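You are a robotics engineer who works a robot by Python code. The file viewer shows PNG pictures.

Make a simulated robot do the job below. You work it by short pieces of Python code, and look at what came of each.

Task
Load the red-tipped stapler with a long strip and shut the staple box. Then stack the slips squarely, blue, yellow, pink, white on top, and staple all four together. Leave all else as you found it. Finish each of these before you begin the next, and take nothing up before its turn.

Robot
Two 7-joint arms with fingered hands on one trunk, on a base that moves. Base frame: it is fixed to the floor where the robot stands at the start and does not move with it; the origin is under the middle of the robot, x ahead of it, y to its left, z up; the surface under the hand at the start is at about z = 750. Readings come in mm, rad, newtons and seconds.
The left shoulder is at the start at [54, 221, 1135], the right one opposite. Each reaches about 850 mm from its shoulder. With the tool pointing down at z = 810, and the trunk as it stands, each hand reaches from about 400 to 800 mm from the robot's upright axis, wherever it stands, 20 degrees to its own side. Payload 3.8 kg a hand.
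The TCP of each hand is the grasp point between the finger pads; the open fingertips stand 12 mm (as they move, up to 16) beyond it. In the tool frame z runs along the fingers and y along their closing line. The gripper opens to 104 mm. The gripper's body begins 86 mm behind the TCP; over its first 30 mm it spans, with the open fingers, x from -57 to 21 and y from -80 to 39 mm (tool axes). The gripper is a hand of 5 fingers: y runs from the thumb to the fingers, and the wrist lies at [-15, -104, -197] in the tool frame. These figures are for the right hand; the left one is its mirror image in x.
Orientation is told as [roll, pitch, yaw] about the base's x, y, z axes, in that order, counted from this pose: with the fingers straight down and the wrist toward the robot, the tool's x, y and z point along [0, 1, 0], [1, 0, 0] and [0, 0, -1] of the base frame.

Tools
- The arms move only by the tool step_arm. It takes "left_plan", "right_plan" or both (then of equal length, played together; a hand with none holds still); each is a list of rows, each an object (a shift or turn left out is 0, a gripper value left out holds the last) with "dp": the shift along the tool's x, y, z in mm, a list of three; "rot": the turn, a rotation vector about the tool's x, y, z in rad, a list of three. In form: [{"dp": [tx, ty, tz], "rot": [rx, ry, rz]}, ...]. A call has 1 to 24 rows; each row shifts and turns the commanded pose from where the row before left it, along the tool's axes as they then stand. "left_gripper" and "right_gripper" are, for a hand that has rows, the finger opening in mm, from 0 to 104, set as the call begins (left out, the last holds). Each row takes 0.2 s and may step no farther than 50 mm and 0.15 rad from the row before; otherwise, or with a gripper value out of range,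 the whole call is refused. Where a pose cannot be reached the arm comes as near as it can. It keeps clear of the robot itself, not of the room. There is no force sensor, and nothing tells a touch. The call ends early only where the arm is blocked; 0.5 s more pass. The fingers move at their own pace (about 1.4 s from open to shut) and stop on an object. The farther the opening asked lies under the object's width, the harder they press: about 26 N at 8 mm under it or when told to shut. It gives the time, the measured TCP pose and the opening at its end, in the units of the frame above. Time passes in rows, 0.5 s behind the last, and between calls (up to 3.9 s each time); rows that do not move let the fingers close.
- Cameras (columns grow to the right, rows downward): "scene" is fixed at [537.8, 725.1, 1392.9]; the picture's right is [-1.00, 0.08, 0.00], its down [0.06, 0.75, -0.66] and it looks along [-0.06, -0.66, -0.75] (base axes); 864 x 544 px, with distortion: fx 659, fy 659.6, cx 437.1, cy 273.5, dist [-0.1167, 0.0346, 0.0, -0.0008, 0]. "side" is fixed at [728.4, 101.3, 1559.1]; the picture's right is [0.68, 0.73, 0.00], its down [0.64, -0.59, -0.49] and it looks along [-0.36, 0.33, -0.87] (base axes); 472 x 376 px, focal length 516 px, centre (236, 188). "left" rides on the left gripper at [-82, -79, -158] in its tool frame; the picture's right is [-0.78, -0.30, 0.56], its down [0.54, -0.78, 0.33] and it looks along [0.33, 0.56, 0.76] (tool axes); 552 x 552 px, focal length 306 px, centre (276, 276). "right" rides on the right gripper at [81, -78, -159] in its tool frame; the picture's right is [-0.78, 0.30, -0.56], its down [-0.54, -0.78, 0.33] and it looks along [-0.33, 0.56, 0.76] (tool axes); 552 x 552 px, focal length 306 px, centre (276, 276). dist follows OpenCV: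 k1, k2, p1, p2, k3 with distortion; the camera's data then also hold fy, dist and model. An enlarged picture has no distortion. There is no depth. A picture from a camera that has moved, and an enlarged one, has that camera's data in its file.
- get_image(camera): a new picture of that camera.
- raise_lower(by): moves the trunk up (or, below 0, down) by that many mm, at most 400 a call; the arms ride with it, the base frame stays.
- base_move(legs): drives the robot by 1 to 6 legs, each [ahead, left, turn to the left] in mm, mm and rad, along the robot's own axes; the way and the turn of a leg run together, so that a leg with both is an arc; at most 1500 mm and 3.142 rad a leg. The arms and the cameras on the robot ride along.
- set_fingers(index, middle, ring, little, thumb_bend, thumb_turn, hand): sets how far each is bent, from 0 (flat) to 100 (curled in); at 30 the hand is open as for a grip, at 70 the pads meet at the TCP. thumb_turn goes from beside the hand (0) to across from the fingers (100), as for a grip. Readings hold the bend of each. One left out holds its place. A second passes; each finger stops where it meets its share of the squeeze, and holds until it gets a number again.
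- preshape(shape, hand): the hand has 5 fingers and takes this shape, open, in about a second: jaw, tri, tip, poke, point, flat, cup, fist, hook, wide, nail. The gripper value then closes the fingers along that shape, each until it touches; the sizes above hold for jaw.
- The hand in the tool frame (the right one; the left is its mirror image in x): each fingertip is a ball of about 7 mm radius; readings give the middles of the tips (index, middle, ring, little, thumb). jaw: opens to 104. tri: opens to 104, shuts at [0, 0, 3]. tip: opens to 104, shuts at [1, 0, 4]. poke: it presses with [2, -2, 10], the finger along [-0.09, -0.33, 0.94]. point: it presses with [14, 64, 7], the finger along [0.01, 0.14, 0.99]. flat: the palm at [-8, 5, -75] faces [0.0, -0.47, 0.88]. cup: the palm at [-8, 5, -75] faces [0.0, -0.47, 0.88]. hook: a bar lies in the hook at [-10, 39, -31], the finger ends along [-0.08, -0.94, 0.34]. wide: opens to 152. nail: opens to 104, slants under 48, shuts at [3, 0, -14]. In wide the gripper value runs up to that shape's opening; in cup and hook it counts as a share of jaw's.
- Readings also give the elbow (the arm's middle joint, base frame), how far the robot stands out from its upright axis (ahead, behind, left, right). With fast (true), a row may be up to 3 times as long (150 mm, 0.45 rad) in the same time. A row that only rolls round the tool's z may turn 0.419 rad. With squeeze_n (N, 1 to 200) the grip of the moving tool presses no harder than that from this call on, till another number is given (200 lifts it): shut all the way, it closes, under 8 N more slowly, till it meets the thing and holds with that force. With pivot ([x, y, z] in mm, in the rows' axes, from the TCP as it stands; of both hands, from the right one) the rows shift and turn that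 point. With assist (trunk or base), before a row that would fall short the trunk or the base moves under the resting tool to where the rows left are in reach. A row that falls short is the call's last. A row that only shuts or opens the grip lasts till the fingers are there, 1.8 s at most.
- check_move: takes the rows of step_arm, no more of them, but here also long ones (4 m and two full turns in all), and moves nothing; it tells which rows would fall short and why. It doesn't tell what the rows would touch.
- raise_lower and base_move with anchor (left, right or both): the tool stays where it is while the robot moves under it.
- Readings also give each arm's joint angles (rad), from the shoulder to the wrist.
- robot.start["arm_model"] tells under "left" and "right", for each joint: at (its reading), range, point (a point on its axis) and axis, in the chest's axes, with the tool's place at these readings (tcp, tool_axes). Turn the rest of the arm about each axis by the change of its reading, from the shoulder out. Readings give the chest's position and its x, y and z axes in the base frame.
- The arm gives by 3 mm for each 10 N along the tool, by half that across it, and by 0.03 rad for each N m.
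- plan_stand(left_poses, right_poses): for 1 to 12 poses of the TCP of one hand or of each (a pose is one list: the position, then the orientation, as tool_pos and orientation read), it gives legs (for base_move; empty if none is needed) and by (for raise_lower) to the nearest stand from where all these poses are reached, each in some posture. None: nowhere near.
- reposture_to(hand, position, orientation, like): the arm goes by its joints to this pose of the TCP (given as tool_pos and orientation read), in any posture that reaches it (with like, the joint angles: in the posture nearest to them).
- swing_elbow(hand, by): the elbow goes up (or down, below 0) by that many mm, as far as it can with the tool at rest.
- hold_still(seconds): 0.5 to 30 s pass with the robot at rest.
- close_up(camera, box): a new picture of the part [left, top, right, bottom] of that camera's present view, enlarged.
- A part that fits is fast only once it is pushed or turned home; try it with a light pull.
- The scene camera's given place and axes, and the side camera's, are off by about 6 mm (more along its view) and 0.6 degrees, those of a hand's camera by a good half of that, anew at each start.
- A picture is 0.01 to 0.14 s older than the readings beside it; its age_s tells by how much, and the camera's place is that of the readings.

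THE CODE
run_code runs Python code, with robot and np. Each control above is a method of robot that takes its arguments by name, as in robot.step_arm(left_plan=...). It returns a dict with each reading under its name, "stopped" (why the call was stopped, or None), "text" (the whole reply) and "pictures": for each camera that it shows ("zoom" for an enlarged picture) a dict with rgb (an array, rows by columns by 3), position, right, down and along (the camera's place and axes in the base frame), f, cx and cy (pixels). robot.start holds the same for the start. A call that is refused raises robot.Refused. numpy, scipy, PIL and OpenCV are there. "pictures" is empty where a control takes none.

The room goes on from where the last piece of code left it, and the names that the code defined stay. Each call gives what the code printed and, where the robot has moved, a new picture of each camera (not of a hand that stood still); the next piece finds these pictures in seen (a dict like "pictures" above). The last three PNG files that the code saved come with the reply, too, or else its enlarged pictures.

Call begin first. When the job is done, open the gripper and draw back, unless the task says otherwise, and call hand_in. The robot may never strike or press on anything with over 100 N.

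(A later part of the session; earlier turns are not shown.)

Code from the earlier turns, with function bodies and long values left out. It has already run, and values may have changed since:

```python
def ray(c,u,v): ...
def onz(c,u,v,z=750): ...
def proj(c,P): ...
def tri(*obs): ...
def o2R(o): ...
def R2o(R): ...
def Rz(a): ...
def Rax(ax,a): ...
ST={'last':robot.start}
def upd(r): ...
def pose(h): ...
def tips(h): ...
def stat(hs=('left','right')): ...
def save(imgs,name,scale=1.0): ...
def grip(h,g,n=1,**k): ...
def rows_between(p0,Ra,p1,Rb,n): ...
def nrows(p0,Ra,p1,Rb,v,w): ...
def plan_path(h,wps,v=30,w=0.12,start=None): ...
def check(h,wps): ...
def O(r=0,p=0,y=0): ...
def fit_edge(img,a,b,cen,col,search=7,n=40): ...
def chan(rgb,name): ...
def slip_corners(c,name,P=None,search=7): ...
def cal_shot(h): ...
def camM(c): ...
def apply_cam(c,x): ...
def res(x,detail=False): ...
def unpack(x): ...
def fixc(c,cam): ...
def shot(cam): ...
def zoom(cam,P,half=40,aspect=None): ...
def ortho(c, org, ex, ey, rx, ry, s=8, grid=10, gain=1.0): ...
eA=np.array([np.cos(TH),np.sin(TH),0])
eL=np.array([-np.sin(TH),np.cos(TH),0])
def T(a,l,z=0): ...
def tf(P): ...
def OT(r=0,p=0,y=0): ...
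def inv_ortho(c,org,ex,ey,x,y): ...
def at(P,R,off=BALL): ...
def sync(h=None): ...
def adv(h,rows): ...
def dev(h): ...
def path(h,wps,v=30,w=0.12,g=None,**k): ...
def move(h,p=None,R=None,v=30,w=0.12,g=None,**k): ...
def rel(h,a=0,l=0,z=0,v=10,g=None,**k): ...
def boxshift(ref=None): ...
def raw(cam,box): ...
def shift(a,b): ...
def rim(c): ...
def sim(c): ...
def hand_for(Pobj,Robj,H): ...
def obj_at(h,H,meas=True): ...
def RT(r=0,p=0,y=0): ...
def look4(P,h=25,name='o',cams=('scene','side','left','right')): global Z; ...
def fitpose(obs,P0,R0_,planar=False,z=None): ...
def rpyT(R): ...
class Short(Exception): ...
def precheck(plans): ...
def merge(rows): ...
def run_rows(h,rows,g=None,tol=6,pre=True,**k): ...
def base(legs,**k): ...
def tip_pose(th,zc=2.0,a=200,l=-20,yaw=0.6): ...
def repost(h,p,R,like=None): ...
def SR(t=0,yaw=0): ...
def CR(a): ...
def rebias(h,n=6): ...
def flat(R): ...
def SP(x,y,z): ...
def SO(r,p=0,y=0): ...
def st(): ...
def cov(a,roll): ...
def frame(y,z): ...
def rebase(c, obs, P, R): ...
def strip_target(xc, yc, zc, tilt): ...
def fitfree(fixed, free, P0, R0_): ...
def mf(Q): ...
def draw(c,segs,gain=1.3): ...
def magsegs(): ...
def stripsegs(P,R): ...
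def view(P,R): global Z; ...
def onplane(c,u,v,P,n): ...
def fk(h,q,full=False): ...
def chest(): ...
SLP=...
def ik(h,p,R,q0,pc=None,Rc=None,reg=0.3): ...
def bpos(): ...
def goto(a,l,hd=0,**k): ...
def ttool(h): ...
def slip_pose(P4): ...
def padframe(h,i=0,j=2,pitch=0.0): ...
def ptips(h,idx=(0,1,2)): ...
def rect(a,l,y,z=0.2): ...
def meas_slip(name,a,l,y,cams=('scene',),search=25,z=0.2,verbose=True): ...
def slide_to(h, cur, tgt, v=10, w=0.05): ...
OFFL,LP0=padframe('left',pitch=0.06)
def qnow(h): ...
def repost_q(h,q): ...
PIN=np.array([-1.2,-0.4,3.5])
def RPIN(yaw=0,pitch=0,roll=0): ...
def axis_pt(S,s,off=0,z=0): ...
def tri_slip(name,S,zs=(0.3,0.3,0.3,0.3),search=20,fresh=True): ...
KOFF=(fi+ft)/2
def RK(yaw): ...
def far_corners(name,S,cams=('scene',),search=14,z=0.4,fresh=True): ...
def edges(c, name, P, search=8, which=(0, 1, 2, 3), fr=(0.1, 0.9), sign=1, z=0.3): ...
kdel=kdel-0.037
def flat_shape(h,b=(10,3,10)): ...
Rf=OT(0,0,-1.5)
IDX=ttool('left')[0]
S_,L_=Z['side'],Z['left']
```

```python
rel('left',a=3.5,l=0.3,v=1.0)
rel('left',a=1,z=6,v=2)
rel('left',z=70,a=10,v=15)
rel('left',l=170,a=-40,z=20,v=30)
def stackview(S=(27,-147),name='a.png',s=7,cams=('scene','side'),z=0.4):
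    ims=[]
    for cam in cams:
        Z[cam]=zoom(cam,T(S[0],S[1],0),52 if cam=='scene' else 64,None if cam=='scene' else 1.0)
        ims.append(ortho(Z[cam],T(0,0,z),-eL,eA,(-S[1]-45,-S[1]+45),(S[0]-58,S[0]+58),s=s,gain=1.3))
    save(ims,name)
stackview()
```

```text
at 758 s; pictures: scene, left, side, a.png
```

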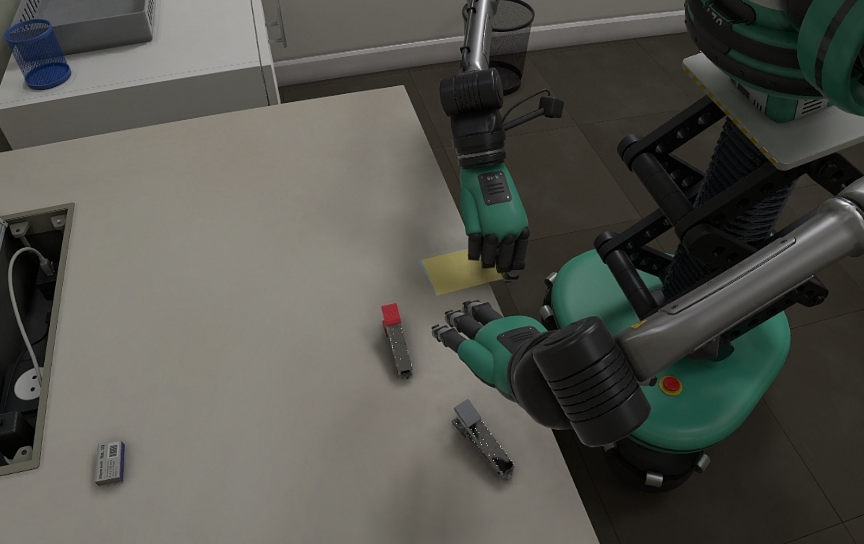

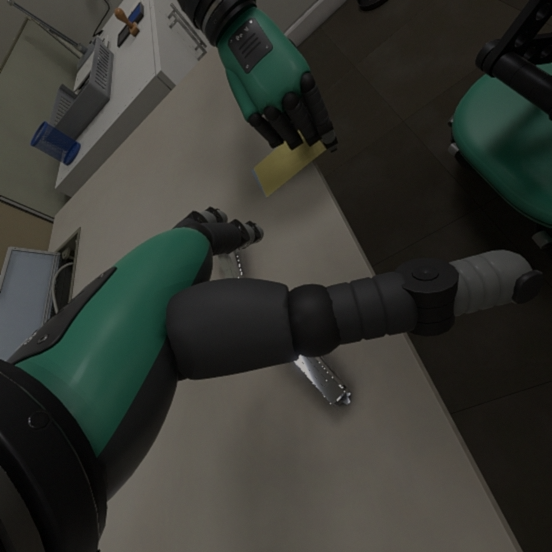

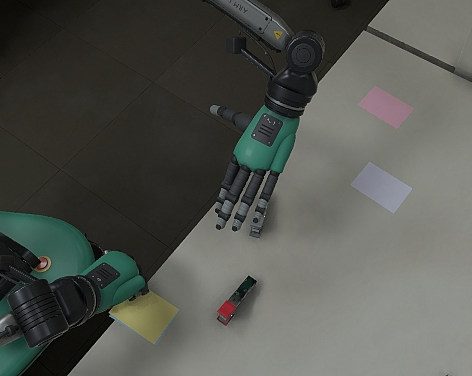

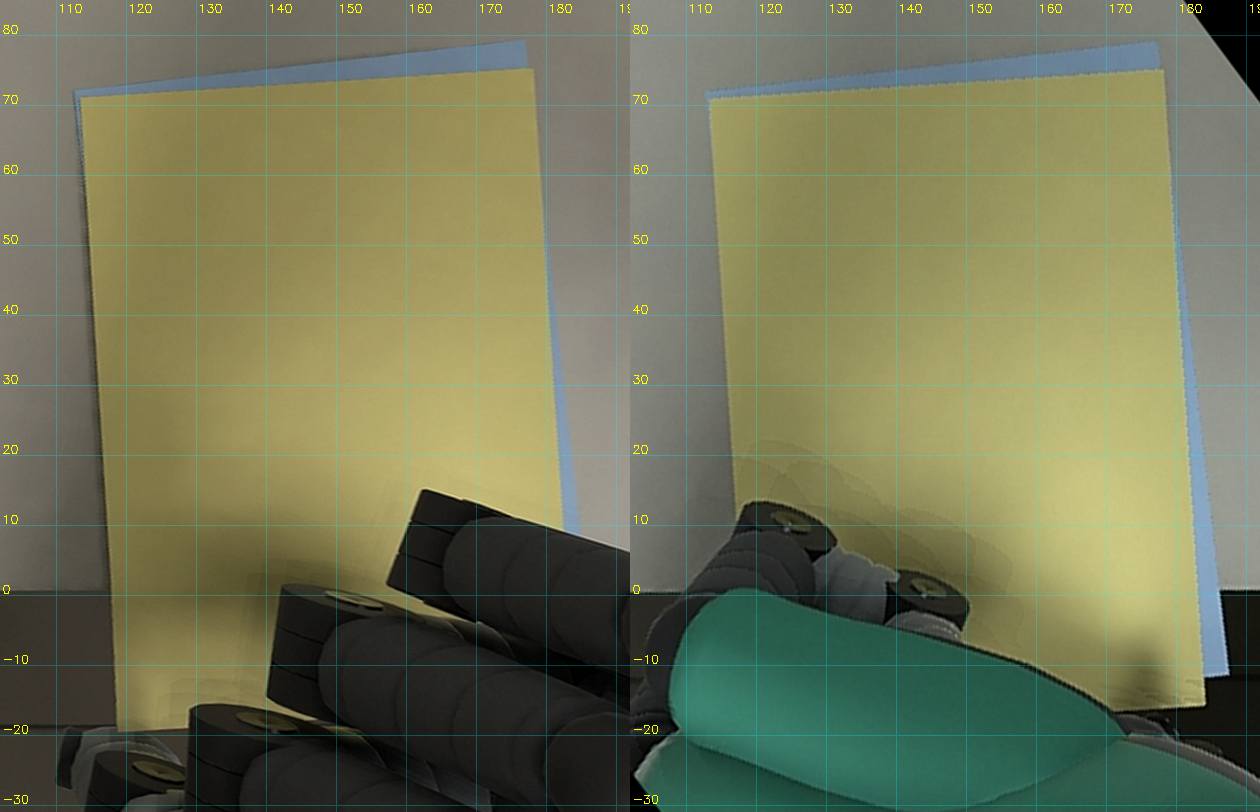

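```python
rel('right',a=-25,v=5)
grip('right',82,4,squeeze_n=10);print(ST['last']['right_finger_gap'],ttool('right')[[0,4]].round(1).tolist())
for g in (66,):
    grip('right',g,4,squeeze_n=4);print(g,ST['last']['right_finger_gap'],ttool('right')[[0,4]].round(1).tolist())
t66=ttool('right')
grip('right',82,4,squeeze_n=10);print(ST['last']['right_finger_gap'],ttool('right')[[0,4]].round(1).tolist())
stackview()
```

```text
81.5 [[-0.6, 47.6, 3.9], [-0.3, -49.9, 3.1]]
66 67.1 [[0.6, 40.4, 4.4], [0.2, -40.4, 3.0]]
82.2 [[-0.1, 48.2, 3.7], [0.2, -48.8, 2.7]]
at 764 s; pictures: scene, right, side, a.png
```

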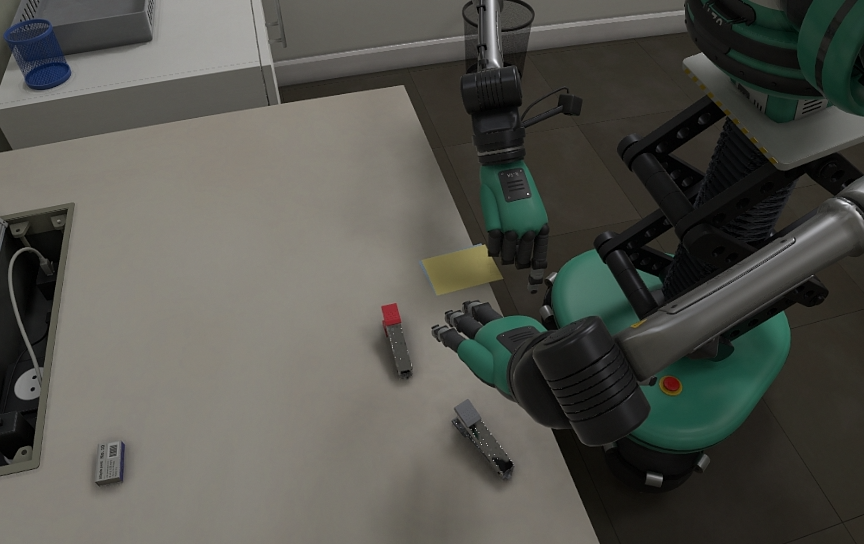

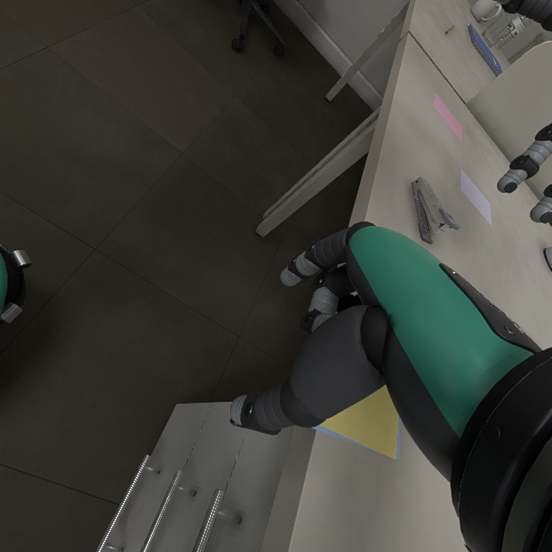

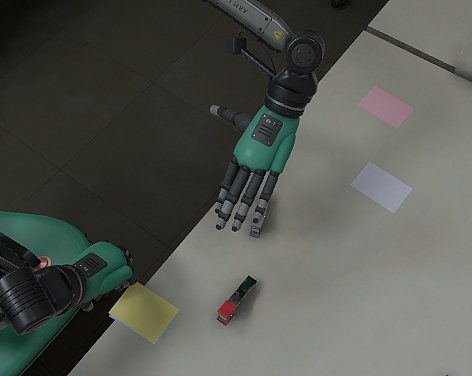

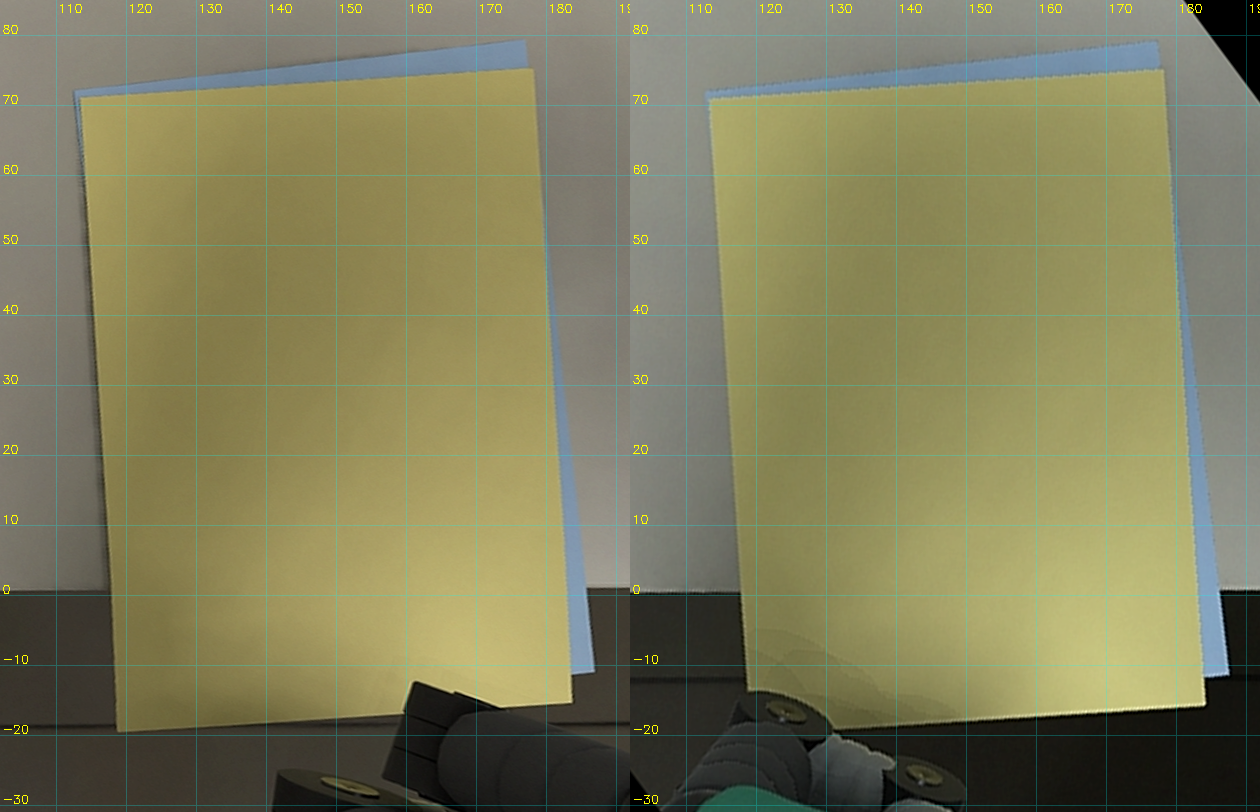

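```python
SOFF=np.array([0.3,0,3.6]);Rs=OT(0,0,np.pi/2+0.06)
move('right',at(T(-30,-152.4,-0.5),Rs,SOFF),Rs,v=5)
rebias('right',4)
move('right',at(T(-10.4,-151.3,-0.5),Rs,SOFF),Rs,v=2.5);ptips('right',(0,4))
grip('right',65.5,6,squeeze_n=2);ptips('right',(0,4));print(ST['last']['right_finger_gap'])
look4(T(20,-150,0),62,'o',cams=('scene','side'))
```

```text
rebias right [-0.17  0.03  0.7 ]
right tips [[-13.5, -103.0, -0.6], [-8.3, -199.8, 0.4]] bend [38.0, 93.0, 95.0, 96.0, 39.0, 99.0] dev [-0.8  0.2 -0. ]
right tips [[-13.5, -111.1, -0.9], [-8.8, -192.3, -0.4]] bend [44.0, 93.0, 95.0, 96.0, 44.0, 100.0] dev [-0.6  0.4 -0.3]
67.0
at 771 s; pictures: scene, right, side, o1.png
```

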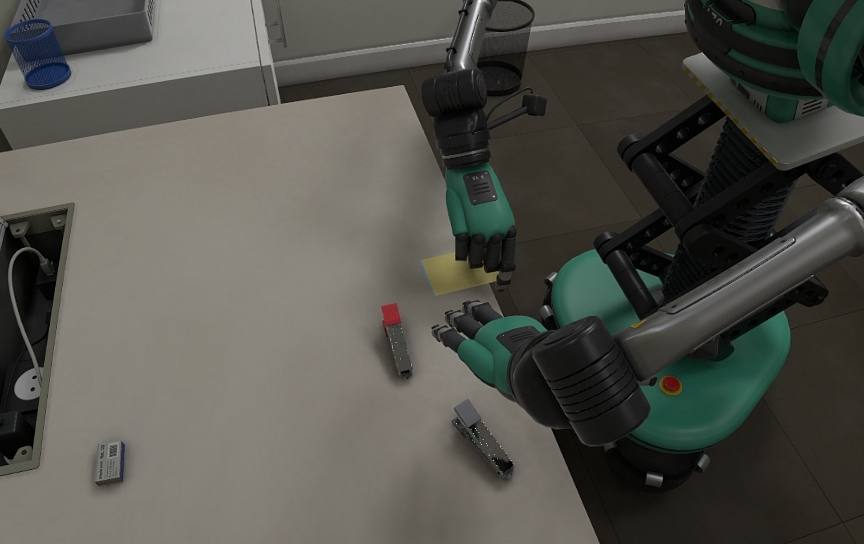

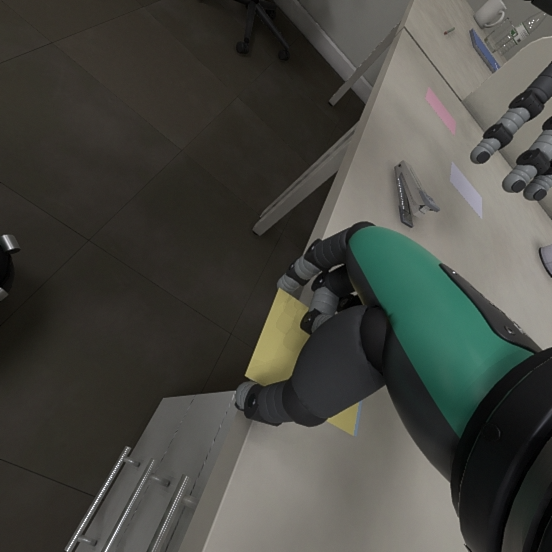

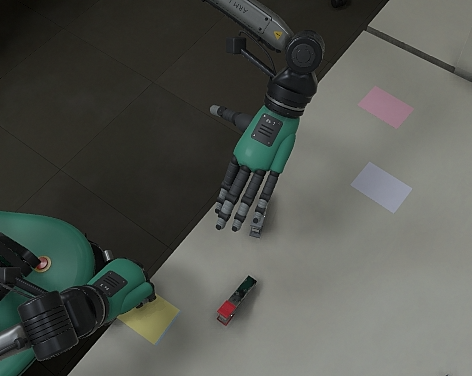

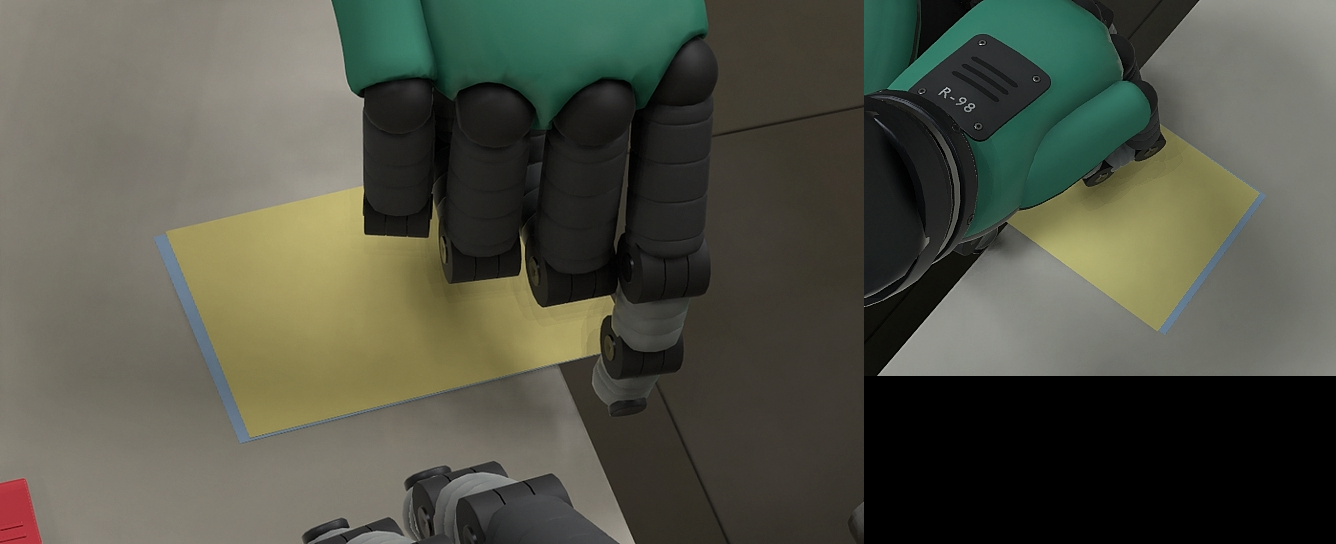

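```python
grip('right',82,4,squeeze_n=6)
rel('right',a=-25,v=5)
grip('right',34,6,squeeze_n=10)
tt=ttool('right');print(tt[[0,4]].round(1).tolist())
def kcal():
    global KOFF,kdel
    tt=ttool('right');fi=tt[0]-[7.2,0,0];ft=tt[4]-[7.9,0,0];KOFF=(fi+ft)/2;KOFF[2]=3.5
    kdel=np.arctan2(fi[0]-ft[0],fi[1]-ft[1])-0.037;print('k',KOFF.round(1),round(kdel,3))
kcal();stackview(name='b.png')
Rk=RK(0.05)
move('right',at(T(-24,-151,-3),Rk,KOFF),Rk,v=4)
move('right',at(T(-14,-150.6,-3),Rk,KOFF),Rk,v=3);ptips('right',(0,4))
rel('right',a=-25,v=6)
stackview()
```

```text
[[-0.2, 24.6, 5.0], [0.1, -25.0, 3.5]]
k [-7.6 -0.2  3.5] -0.029
right tips [[-24.9, -127.7, -4.2], [-21.2, -177.1, -2.7]] bend [57.0, 93.0, 95.0, 96.0, 57.0, 100.0] dev [-1.5 -1.2  0.3]
at 780 s; pictures: scene, right, side, b.png, a.png
```

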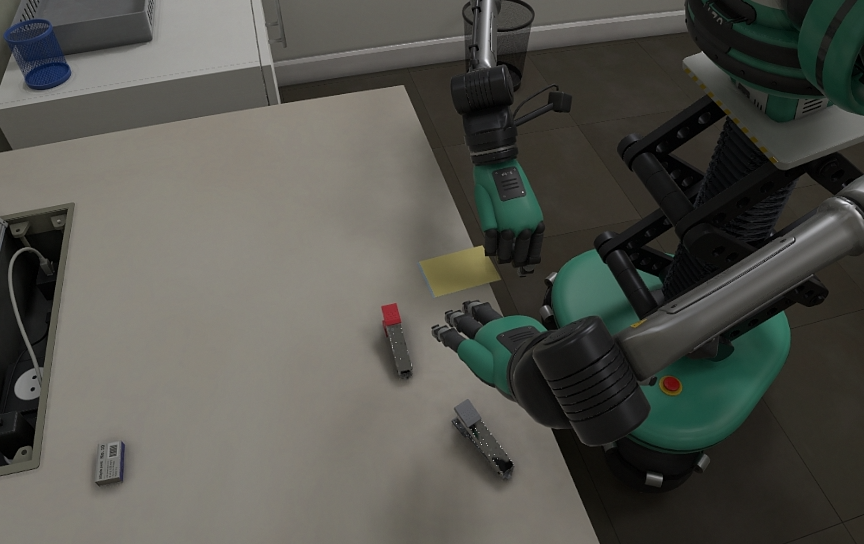

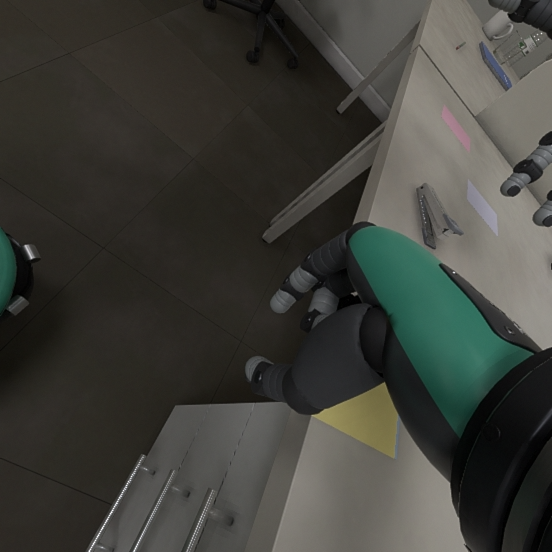

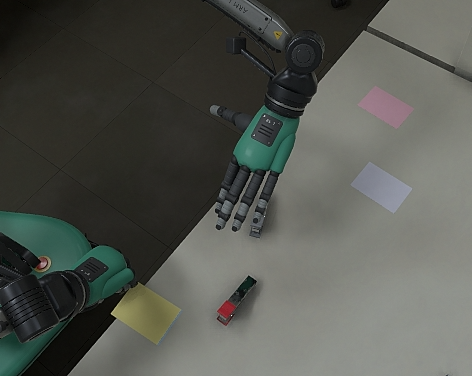

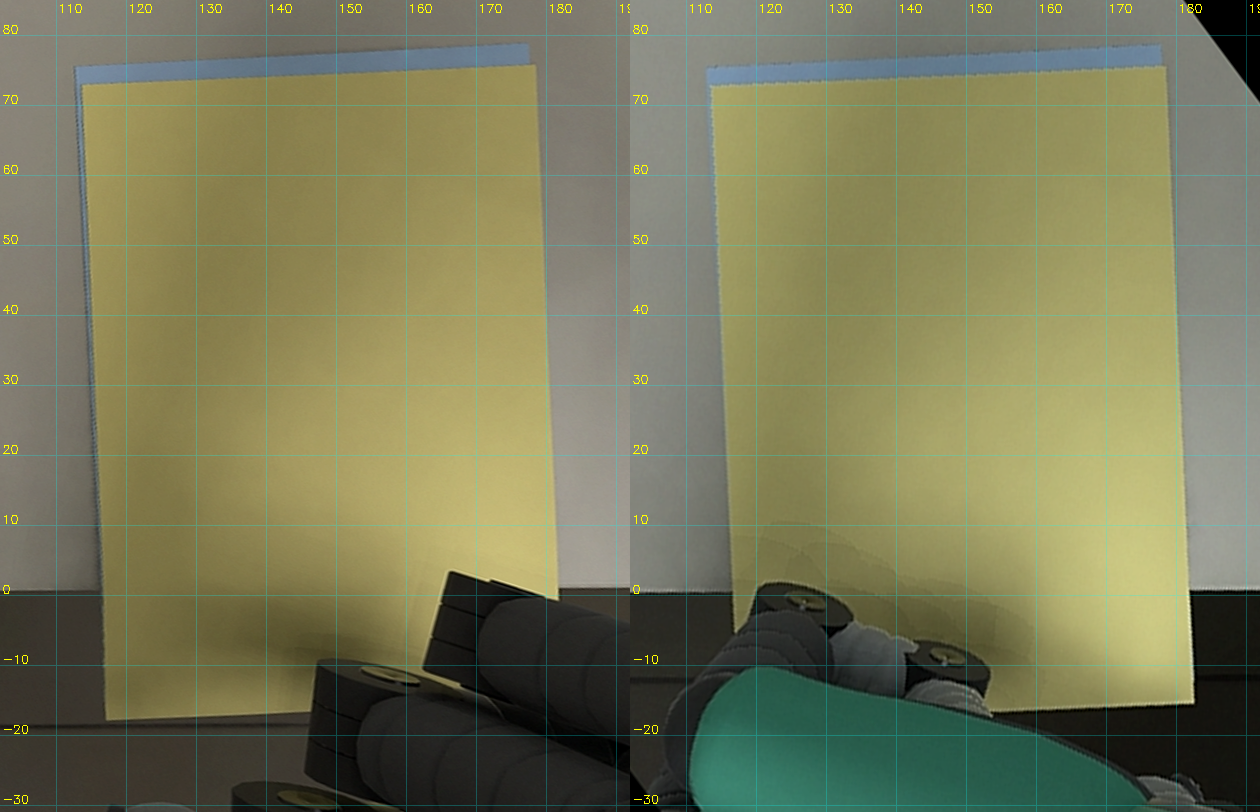

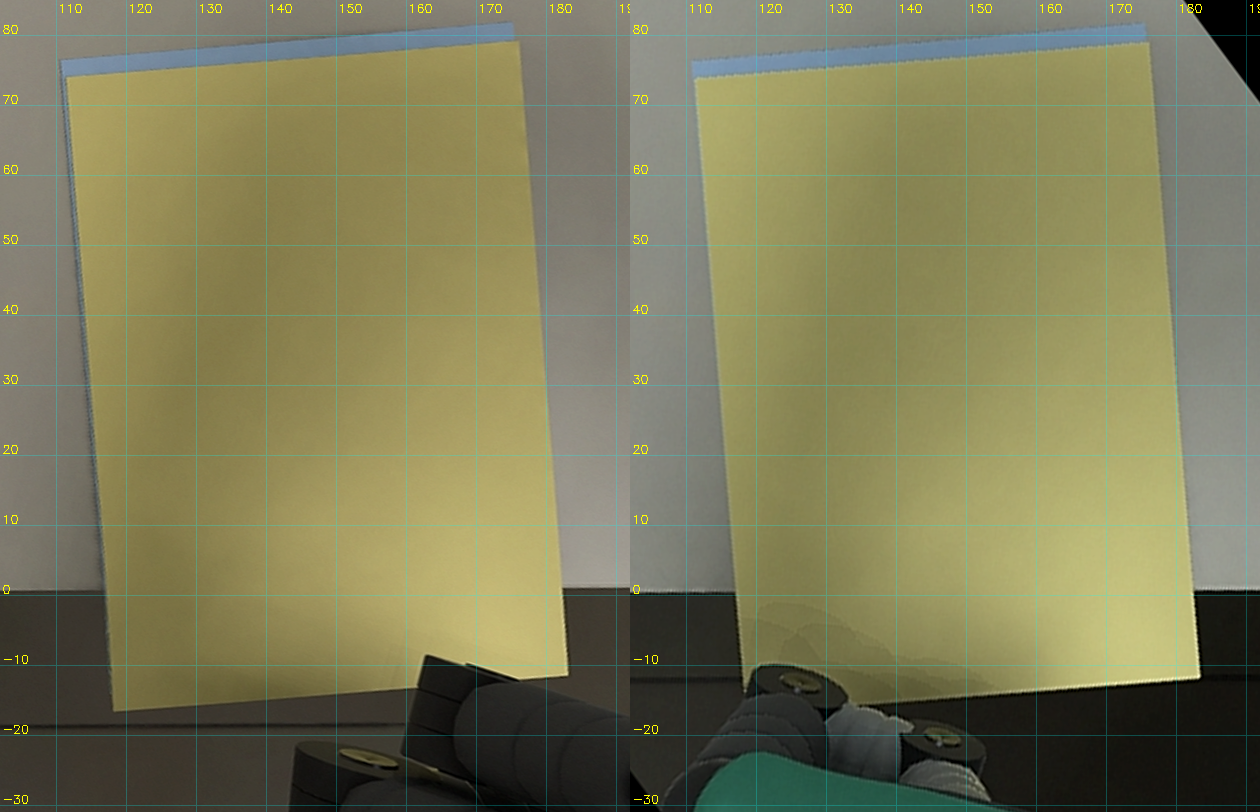

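```python
def far_stop(a,l,z=5.5):
    global IDX
    path('left',[(at(T(a+6,l,85),Rf,IDX),Rf),(at(T(a+3,l,18),Rf,IDX),Rf)],v=25,w=0.08)
    rebias('left',4);IDX=ttool('left')[0]
    move('left',at(T(a+1.5,l,9),Rf,IDX),Rf,v=2)
    move('left',at(T(a+1.5,l,z),Rf,IDX),Rf,v=2)
    move('left',at(T(a,l,z),Rf,IDX),Rf,v=1);ptips('left',(0,1))
far_stop(82.6,-142.7)
Rk=RK(0.05)
move('right',at(T(-18,-151,-3),Rk,KOFF),Rk,v=4)
move('right',at(T(-11.5,-150.4,-3),Rk,KOFF),Rk,v=1.5);ptips('right',(0,4))
look4(T(38,-146,0),62,'o',cams=('side','left'))
```

```text
rebias left [-0.67 -0.05  0.7 ]
left tips [[82.3, -142.8, 6.8], [105.0, -168.4, 17.8]] bend [15.0, 0.0, 0.0, 0.0, 34.0, 20.0] dev [ 0.8 -1.2  1.6]
right tips [[-21.7, -126.5, -4.4], [-18.0, -176.0, -2.9]] bend [57.0, 93.0, 95.0, 96.0, 57.0, 100.0] dev [-0.8 -0.3  0.1]
at 791 s; pictures: scene, right, left, side, o1.png
```

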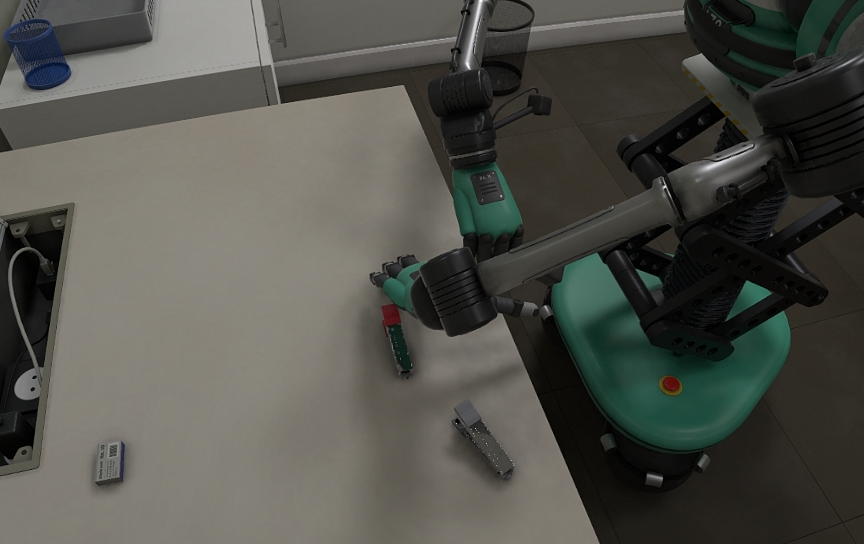

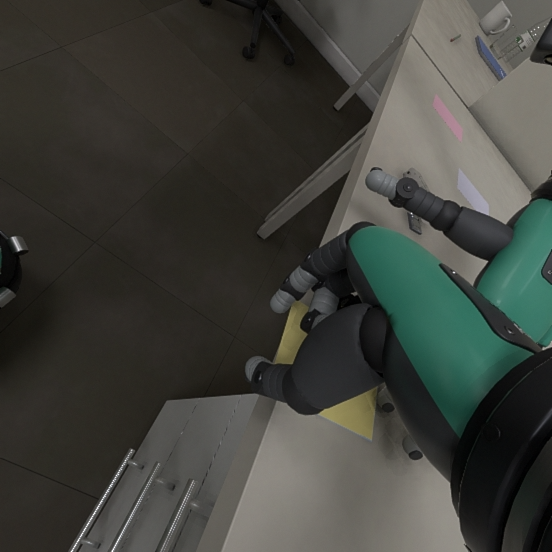

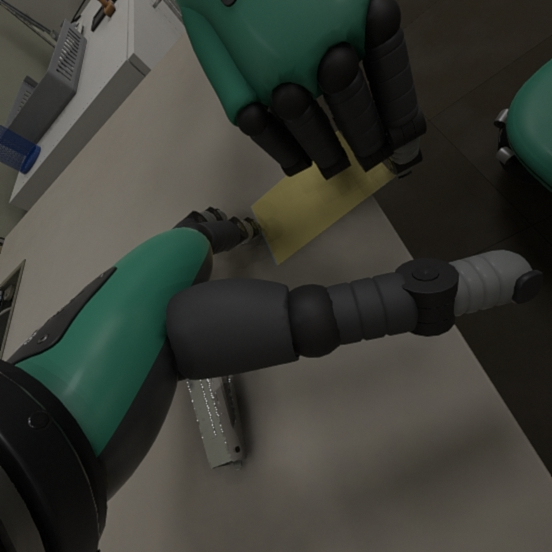

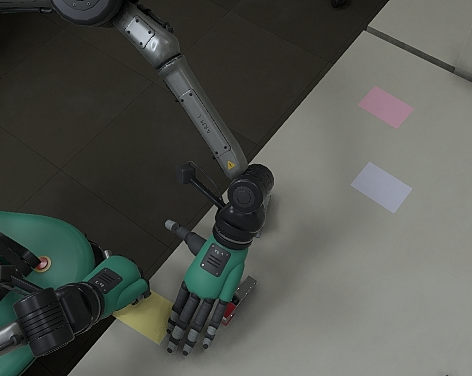

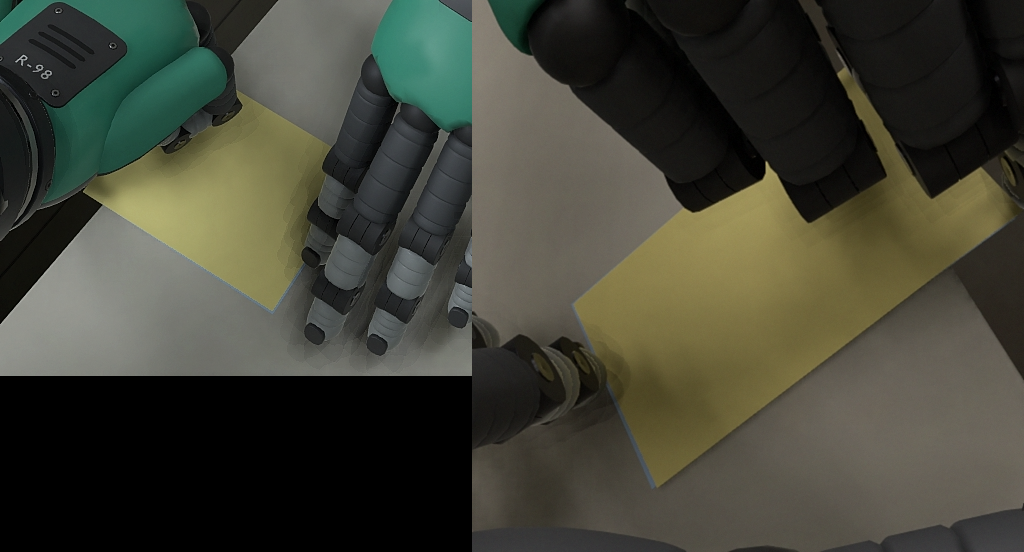

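```python
rel('right',a=-25,v=5)
rel('left',a=3,z=0.5,v=1.5);rel('left',a=2,z=8,v=3);rel('left',z=75,a=5,v=15)
rel('left',l=170,a=-60,z=20,v=30)
rel('right',z=110,l=-130,v=30)
stackview(S=(33,-146))
ST2=meas_slip('yellow',33.5,-146,0.085,cams=('scene','side'),z=0.5)
```

```text
yellow scene [  32.53 -145.69] yaw 0.1132 n 4 res 0.21
yellow side [  32.3  -145.77] yaw 0.1126 n 4 res 0.10
at 800 s; pictures: scene, right, left, side, a.png
```

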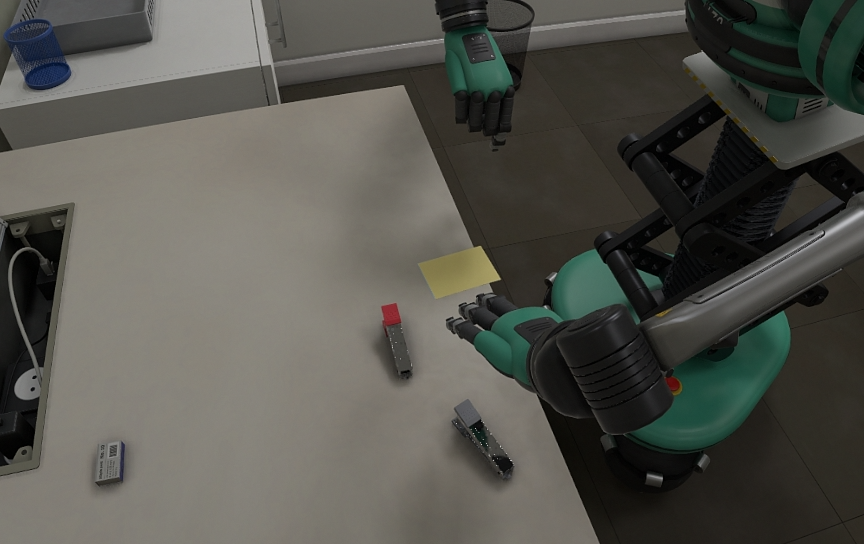

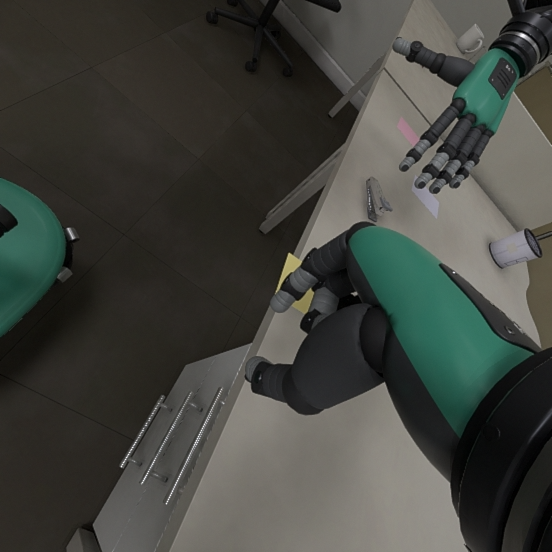

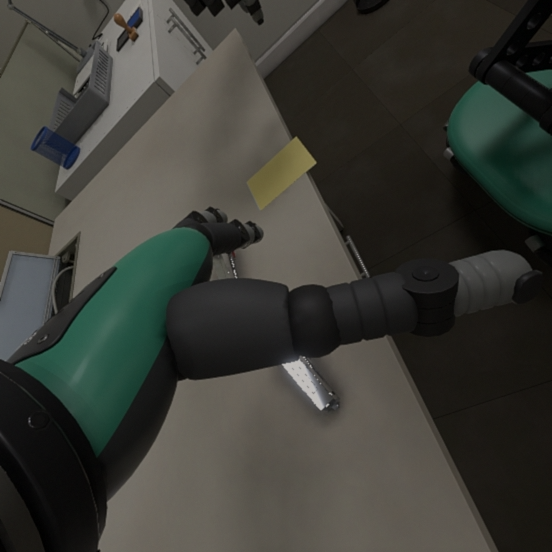

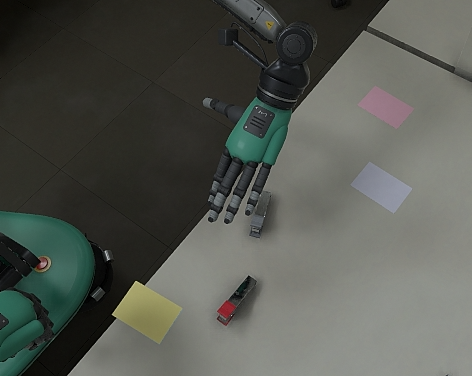

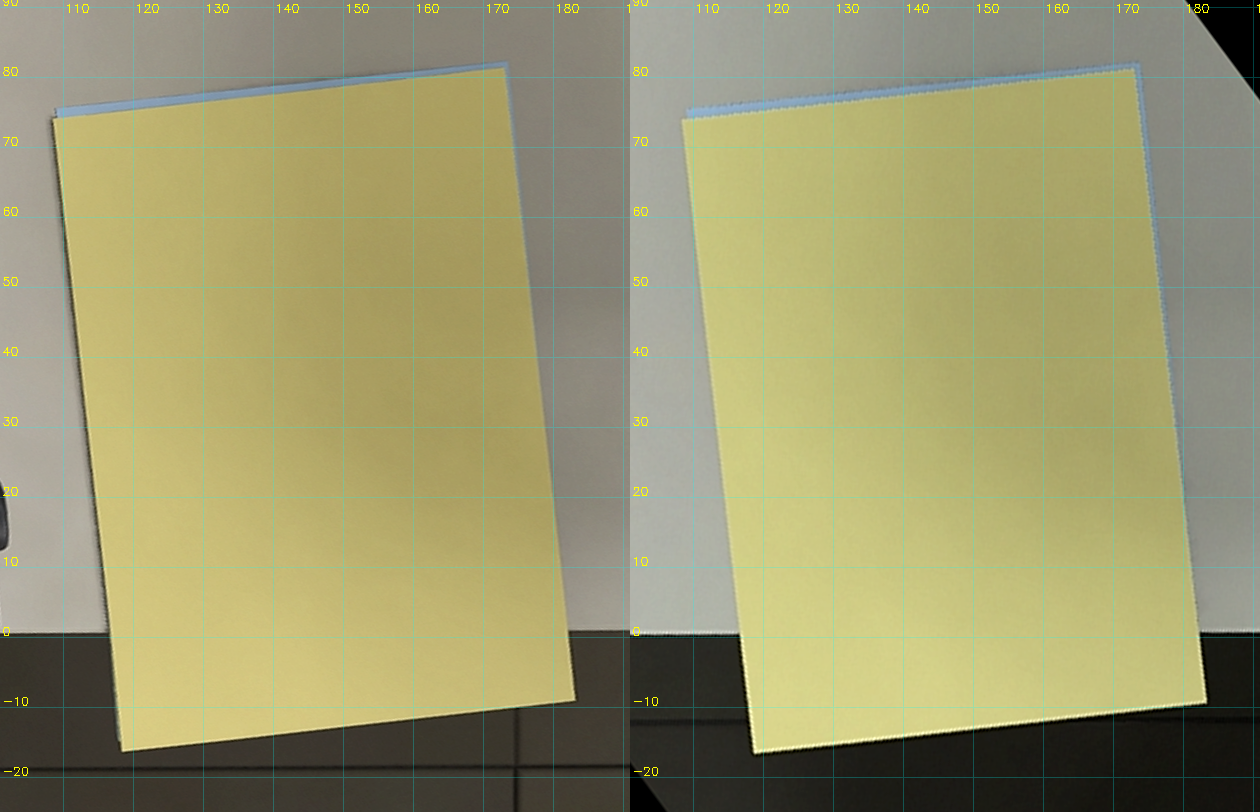

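```python
kdel=0.025
rel('left',z=40,v=20)
goto(-560,-100)
stat()
q,e,_=ik('left',T(-20,180,140),OT(0,0,-0.25),np.array([0.9,1.1,-0.6,2.1,1.0,-1.35,0.6]));print(q,e)
repost('left',T(-20,180,140),OT(0,0,-0.25),like=[float(x) for x in q])
goto(-520,225)
stat()
```

```text
base at [-553.03  -97.54    0.  ]
left [340.5, 589.8, 891.4] [0.002, 0.003, -1.324] gap 146.4 fingers [14.0, 0.0, 0.0, 0.0, 34.0, 20.0] q [-0.71, 2.211, 0.513, 1.108, -0.337, 1.377, 1.377] elb [26.1, 579.9, 1159.0]
right [330.2, 192.5, 859.4] [0.005, 0.0, 1.832] gap 34.8 tip [57.0, 93.0, 95.0, 96.0, 57.0, 100.0] q [1.609, 0.648, -1.386, 1.789, 1.78, -1.119, -0.592] elb [260.0, -214.1, 1032.4]
base [-126.9, 99.7, 0.184] chest [-91.8, 103.1, 1080.9] t 803.1
[ 0.9   1.2  -0.51  2.04  1.15 -1.27  0.4 ] 0.00027916156985141887
repost (array([ 0.32, -0.45, -0.1 ]), array([-3.9 , -3.13, -2.71])) [0.883, 1.183, -0.483, 2.046, 1.134, -1.285, 0.396]
base at [-521.94  218.34    0.  ]
left [322.2, 789.4, 891.1] [-0.001, -0.004, -0.071] gap 146.5 fingers [14.0, 0.0, 0.0, 0.0, 34.0, 20.0] q [0.881, 1.185, -0.482, 2.046, 1.136, -1.283, 0.398] elb [-72.9, 927.2, 992.7]
right [305.4, 514.7, 859.8] [0.004, -0.001, 1.829] gap 34.8 tip [57.0, 93.0, 95.0, 96.0, 57.0, 100.0] q [1.607, 0.648, -1.386, 1.787, 1.78, -1.119, -0.592] elb [232.3, 112.2, 1029.0]
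base [-153.4, 416.0, 0.184] chest [-117.3, 426.6, 1081.7] t 809.3
at 809 s; pictures: scene, right, left, side
```

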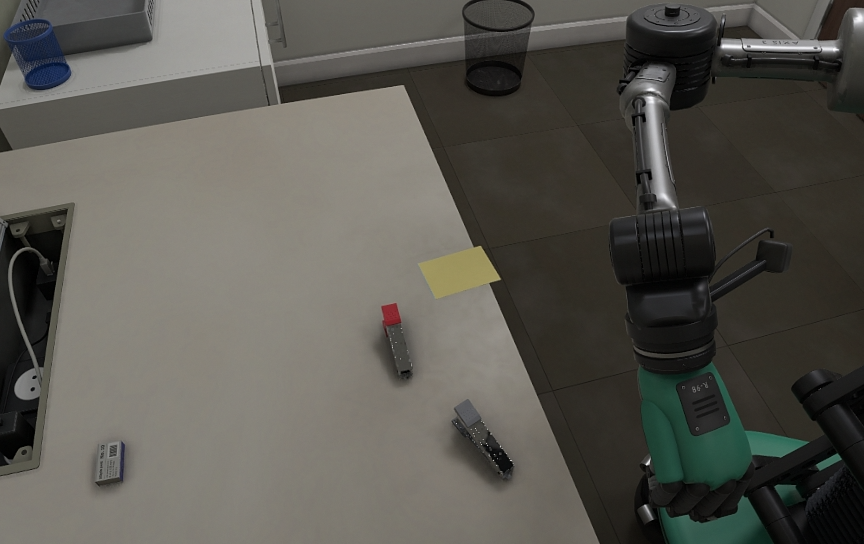

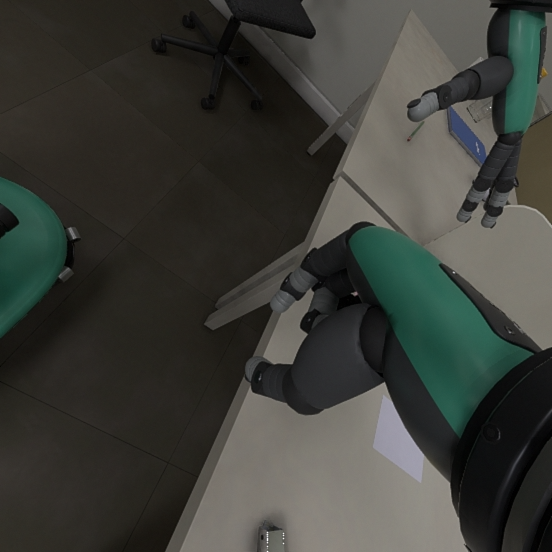

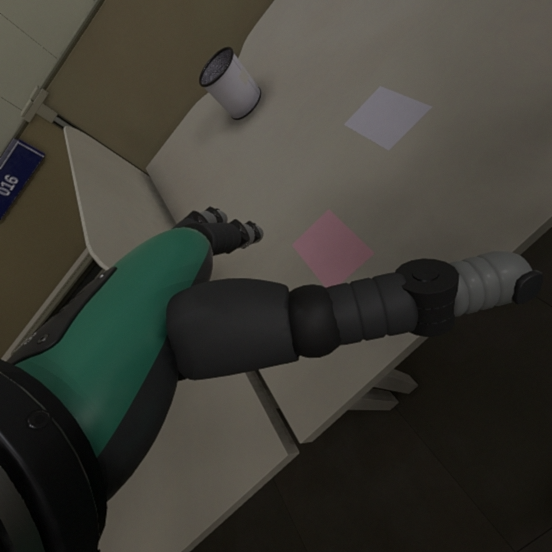

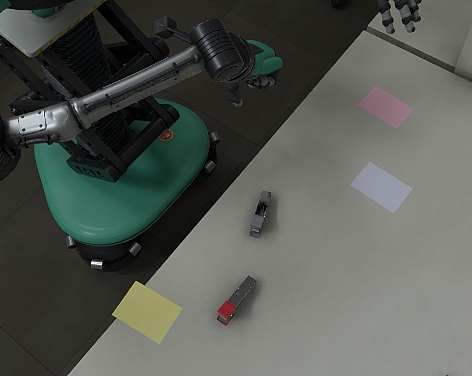

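```python
move('right',T(-40,-20,120),OT(0,0,1.0),v=30,w=0.1)
for i in range(2): upd(robot.set_fingers(index=10,middle=3,ring=10,hand='left'))
upd(robot.hold_still(seconds=0.5));print(ttool('left').round(1).tolist())
def slide_to_edge(name,tgt,via=()):
    global OFFL,LP0
    OFFL,LP0=padframe('left',pitch=0.06)
    a0,l0,y0=meas_slip(name,*slip_pose(SLP[name]),cams=('side',),search=10)
    R=Rz(-0.3+y0)@LP0
    path('left',[(at(T(a0+14,l0,80),R,OFFL),R),(at(T(a0+14,l0,22),R,OFFL),R)],v=25,w=0.1)
    rebias('left',4);OFFL=(ttool('left')[0]+ttool('left')[2])/2
    for z in (10,7,5):
        move('left',at(T(a0+14,l0,z),R,OFFL),R,v=3)
    ptips('left')
    cur=(a0,l0,y0)
    for wp in list(via)+[(tgt[0]+25,tgt[1],tgt[2])]:
        slide_to('left',cur,wp,v=8);cur=wp
    ptips('left')
    m=meas_slip(name,*cur,cams=('side',))
    if m is None: raise Short('slip not seen')
    slide_to('left',m,tgt,v=4)
    m=meas_slip(name,*tgt,cams=('side',))
    rel('left',z=10,v=3);rel('left',z=70,v=15)
    m=meas_slip(name,*(m if m is not None else tgt),cams=('side',))
    save([Z['side']['rgb']],'a.png');return m
PK=slide_to_edge('pink',(21,400,0.04))
```

```text
[[-9.1, 81.0, -10.9], [10.5, 103.0, -16.4], [30.7, 85.7, -12.0], [54.4, 76.1, -35.8], [-99.5, -45.2, -56.2]]
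pink side [137.93 443.03] yaw -0.0673 n 4 res 0.15
rebias left [-0.25  1.68 -1.15]
left tips [[141.1, 426.9, 7.1], [169.3, 437.5, 11.8], [160.0, 462.4, 7.7]] bend [12.0, 3.0, 10.0, 0.0, 34.0, 20.0] dev [-0.4  0.5  1.7]
left tips [[52.8, 382.6, 8.5], [78.4, 396.2, 12.3], [66.7, 420.2, 8.4]] bend [11.0, 3.0, 10.0, 0.0, 34.0, 20.0] dev [ 0.2 -0.3  2.9]
pink side [ 48.67 399.54] yaw 0.0343 n 2 res 0.09
pink side [ 21.57 399.49] yaw 0.0549 n 2 res 0.23
pink side [ 19.4  400.82] yaw 0.0464 n 4 res 0.25
at 829 s; pictures: scene, right, left, side, a.png
```

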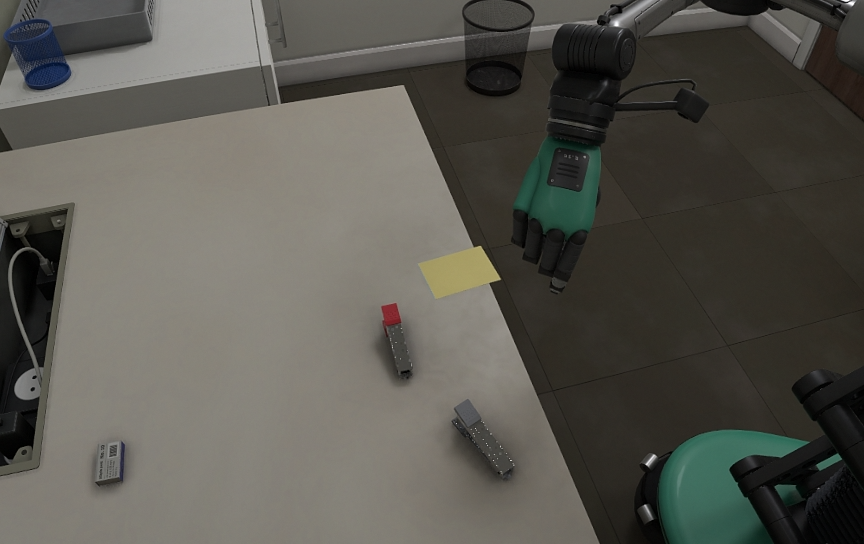

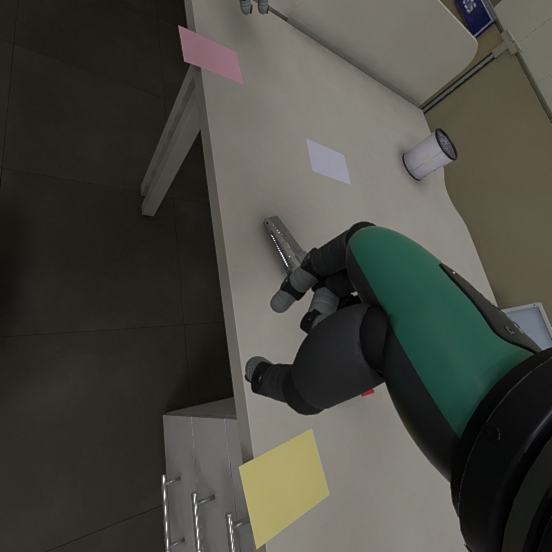

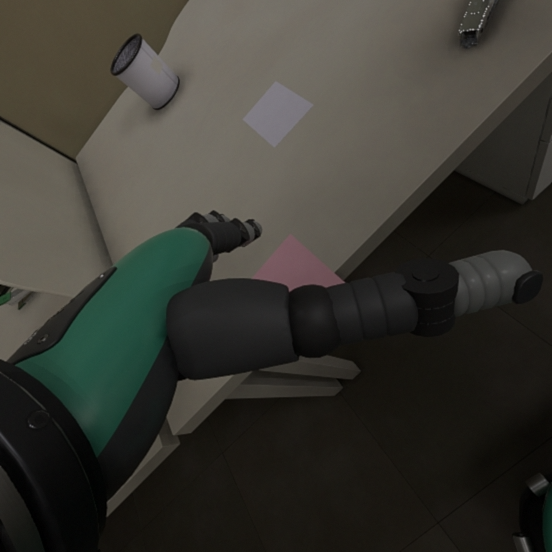

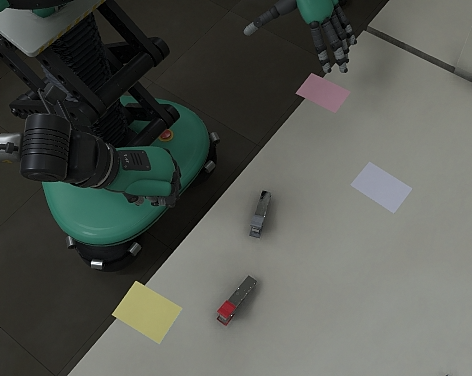

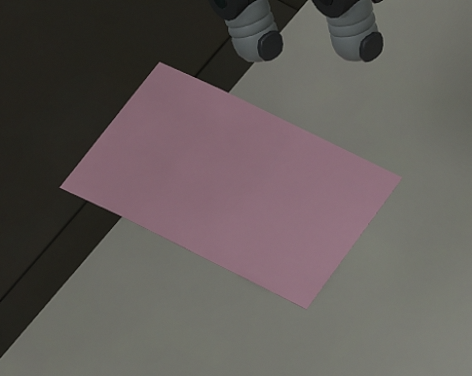

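```python
def to_pinch(S):
    goto(-575,S[1]-208)
    rel('left',z=30,v=20)
    run_rows('left',[{'dp':[0,0,0]}],squeeze_n=20)
    upd(robot.preshape(shape='tip',hand='left'));grip('left',22,6,squeeze_n=10)
    R=RPIN(S[2]-0.05,0,0.1)
    l=S[1]
    path('left',[(T(-90,l-40,130),OT(-0.2,-0.5,-0.3)),(T(-75,l-40,130),OT(-0.3,-1.1,0)),(T(-85,l,90),R),(at(T(-80,l-4,2),R,PIN),R)],v=20,w=0.08)
    stat('left');return R
Rp=to_pinch(PK)
```

```text
base at [-573.08  198.97    0.  ]
left [243.3, 672.6, 753.6] [-1.575, -1.492, 1.756] gap 22.4 tip [61.0, 93.0, 95.0, 96.0, 61.0, 100.0] q [-0.112, 0.223, -0.241, 1.588, 0.417, 1.052, -0.237] elb [-245.5, 661.1, 796.7]
base [-200.1, 387.7, 0.182] chest [-167.4, 393.8, 1081.1] t 843.9
at 844 s; pictures: scene, right, left, side
```

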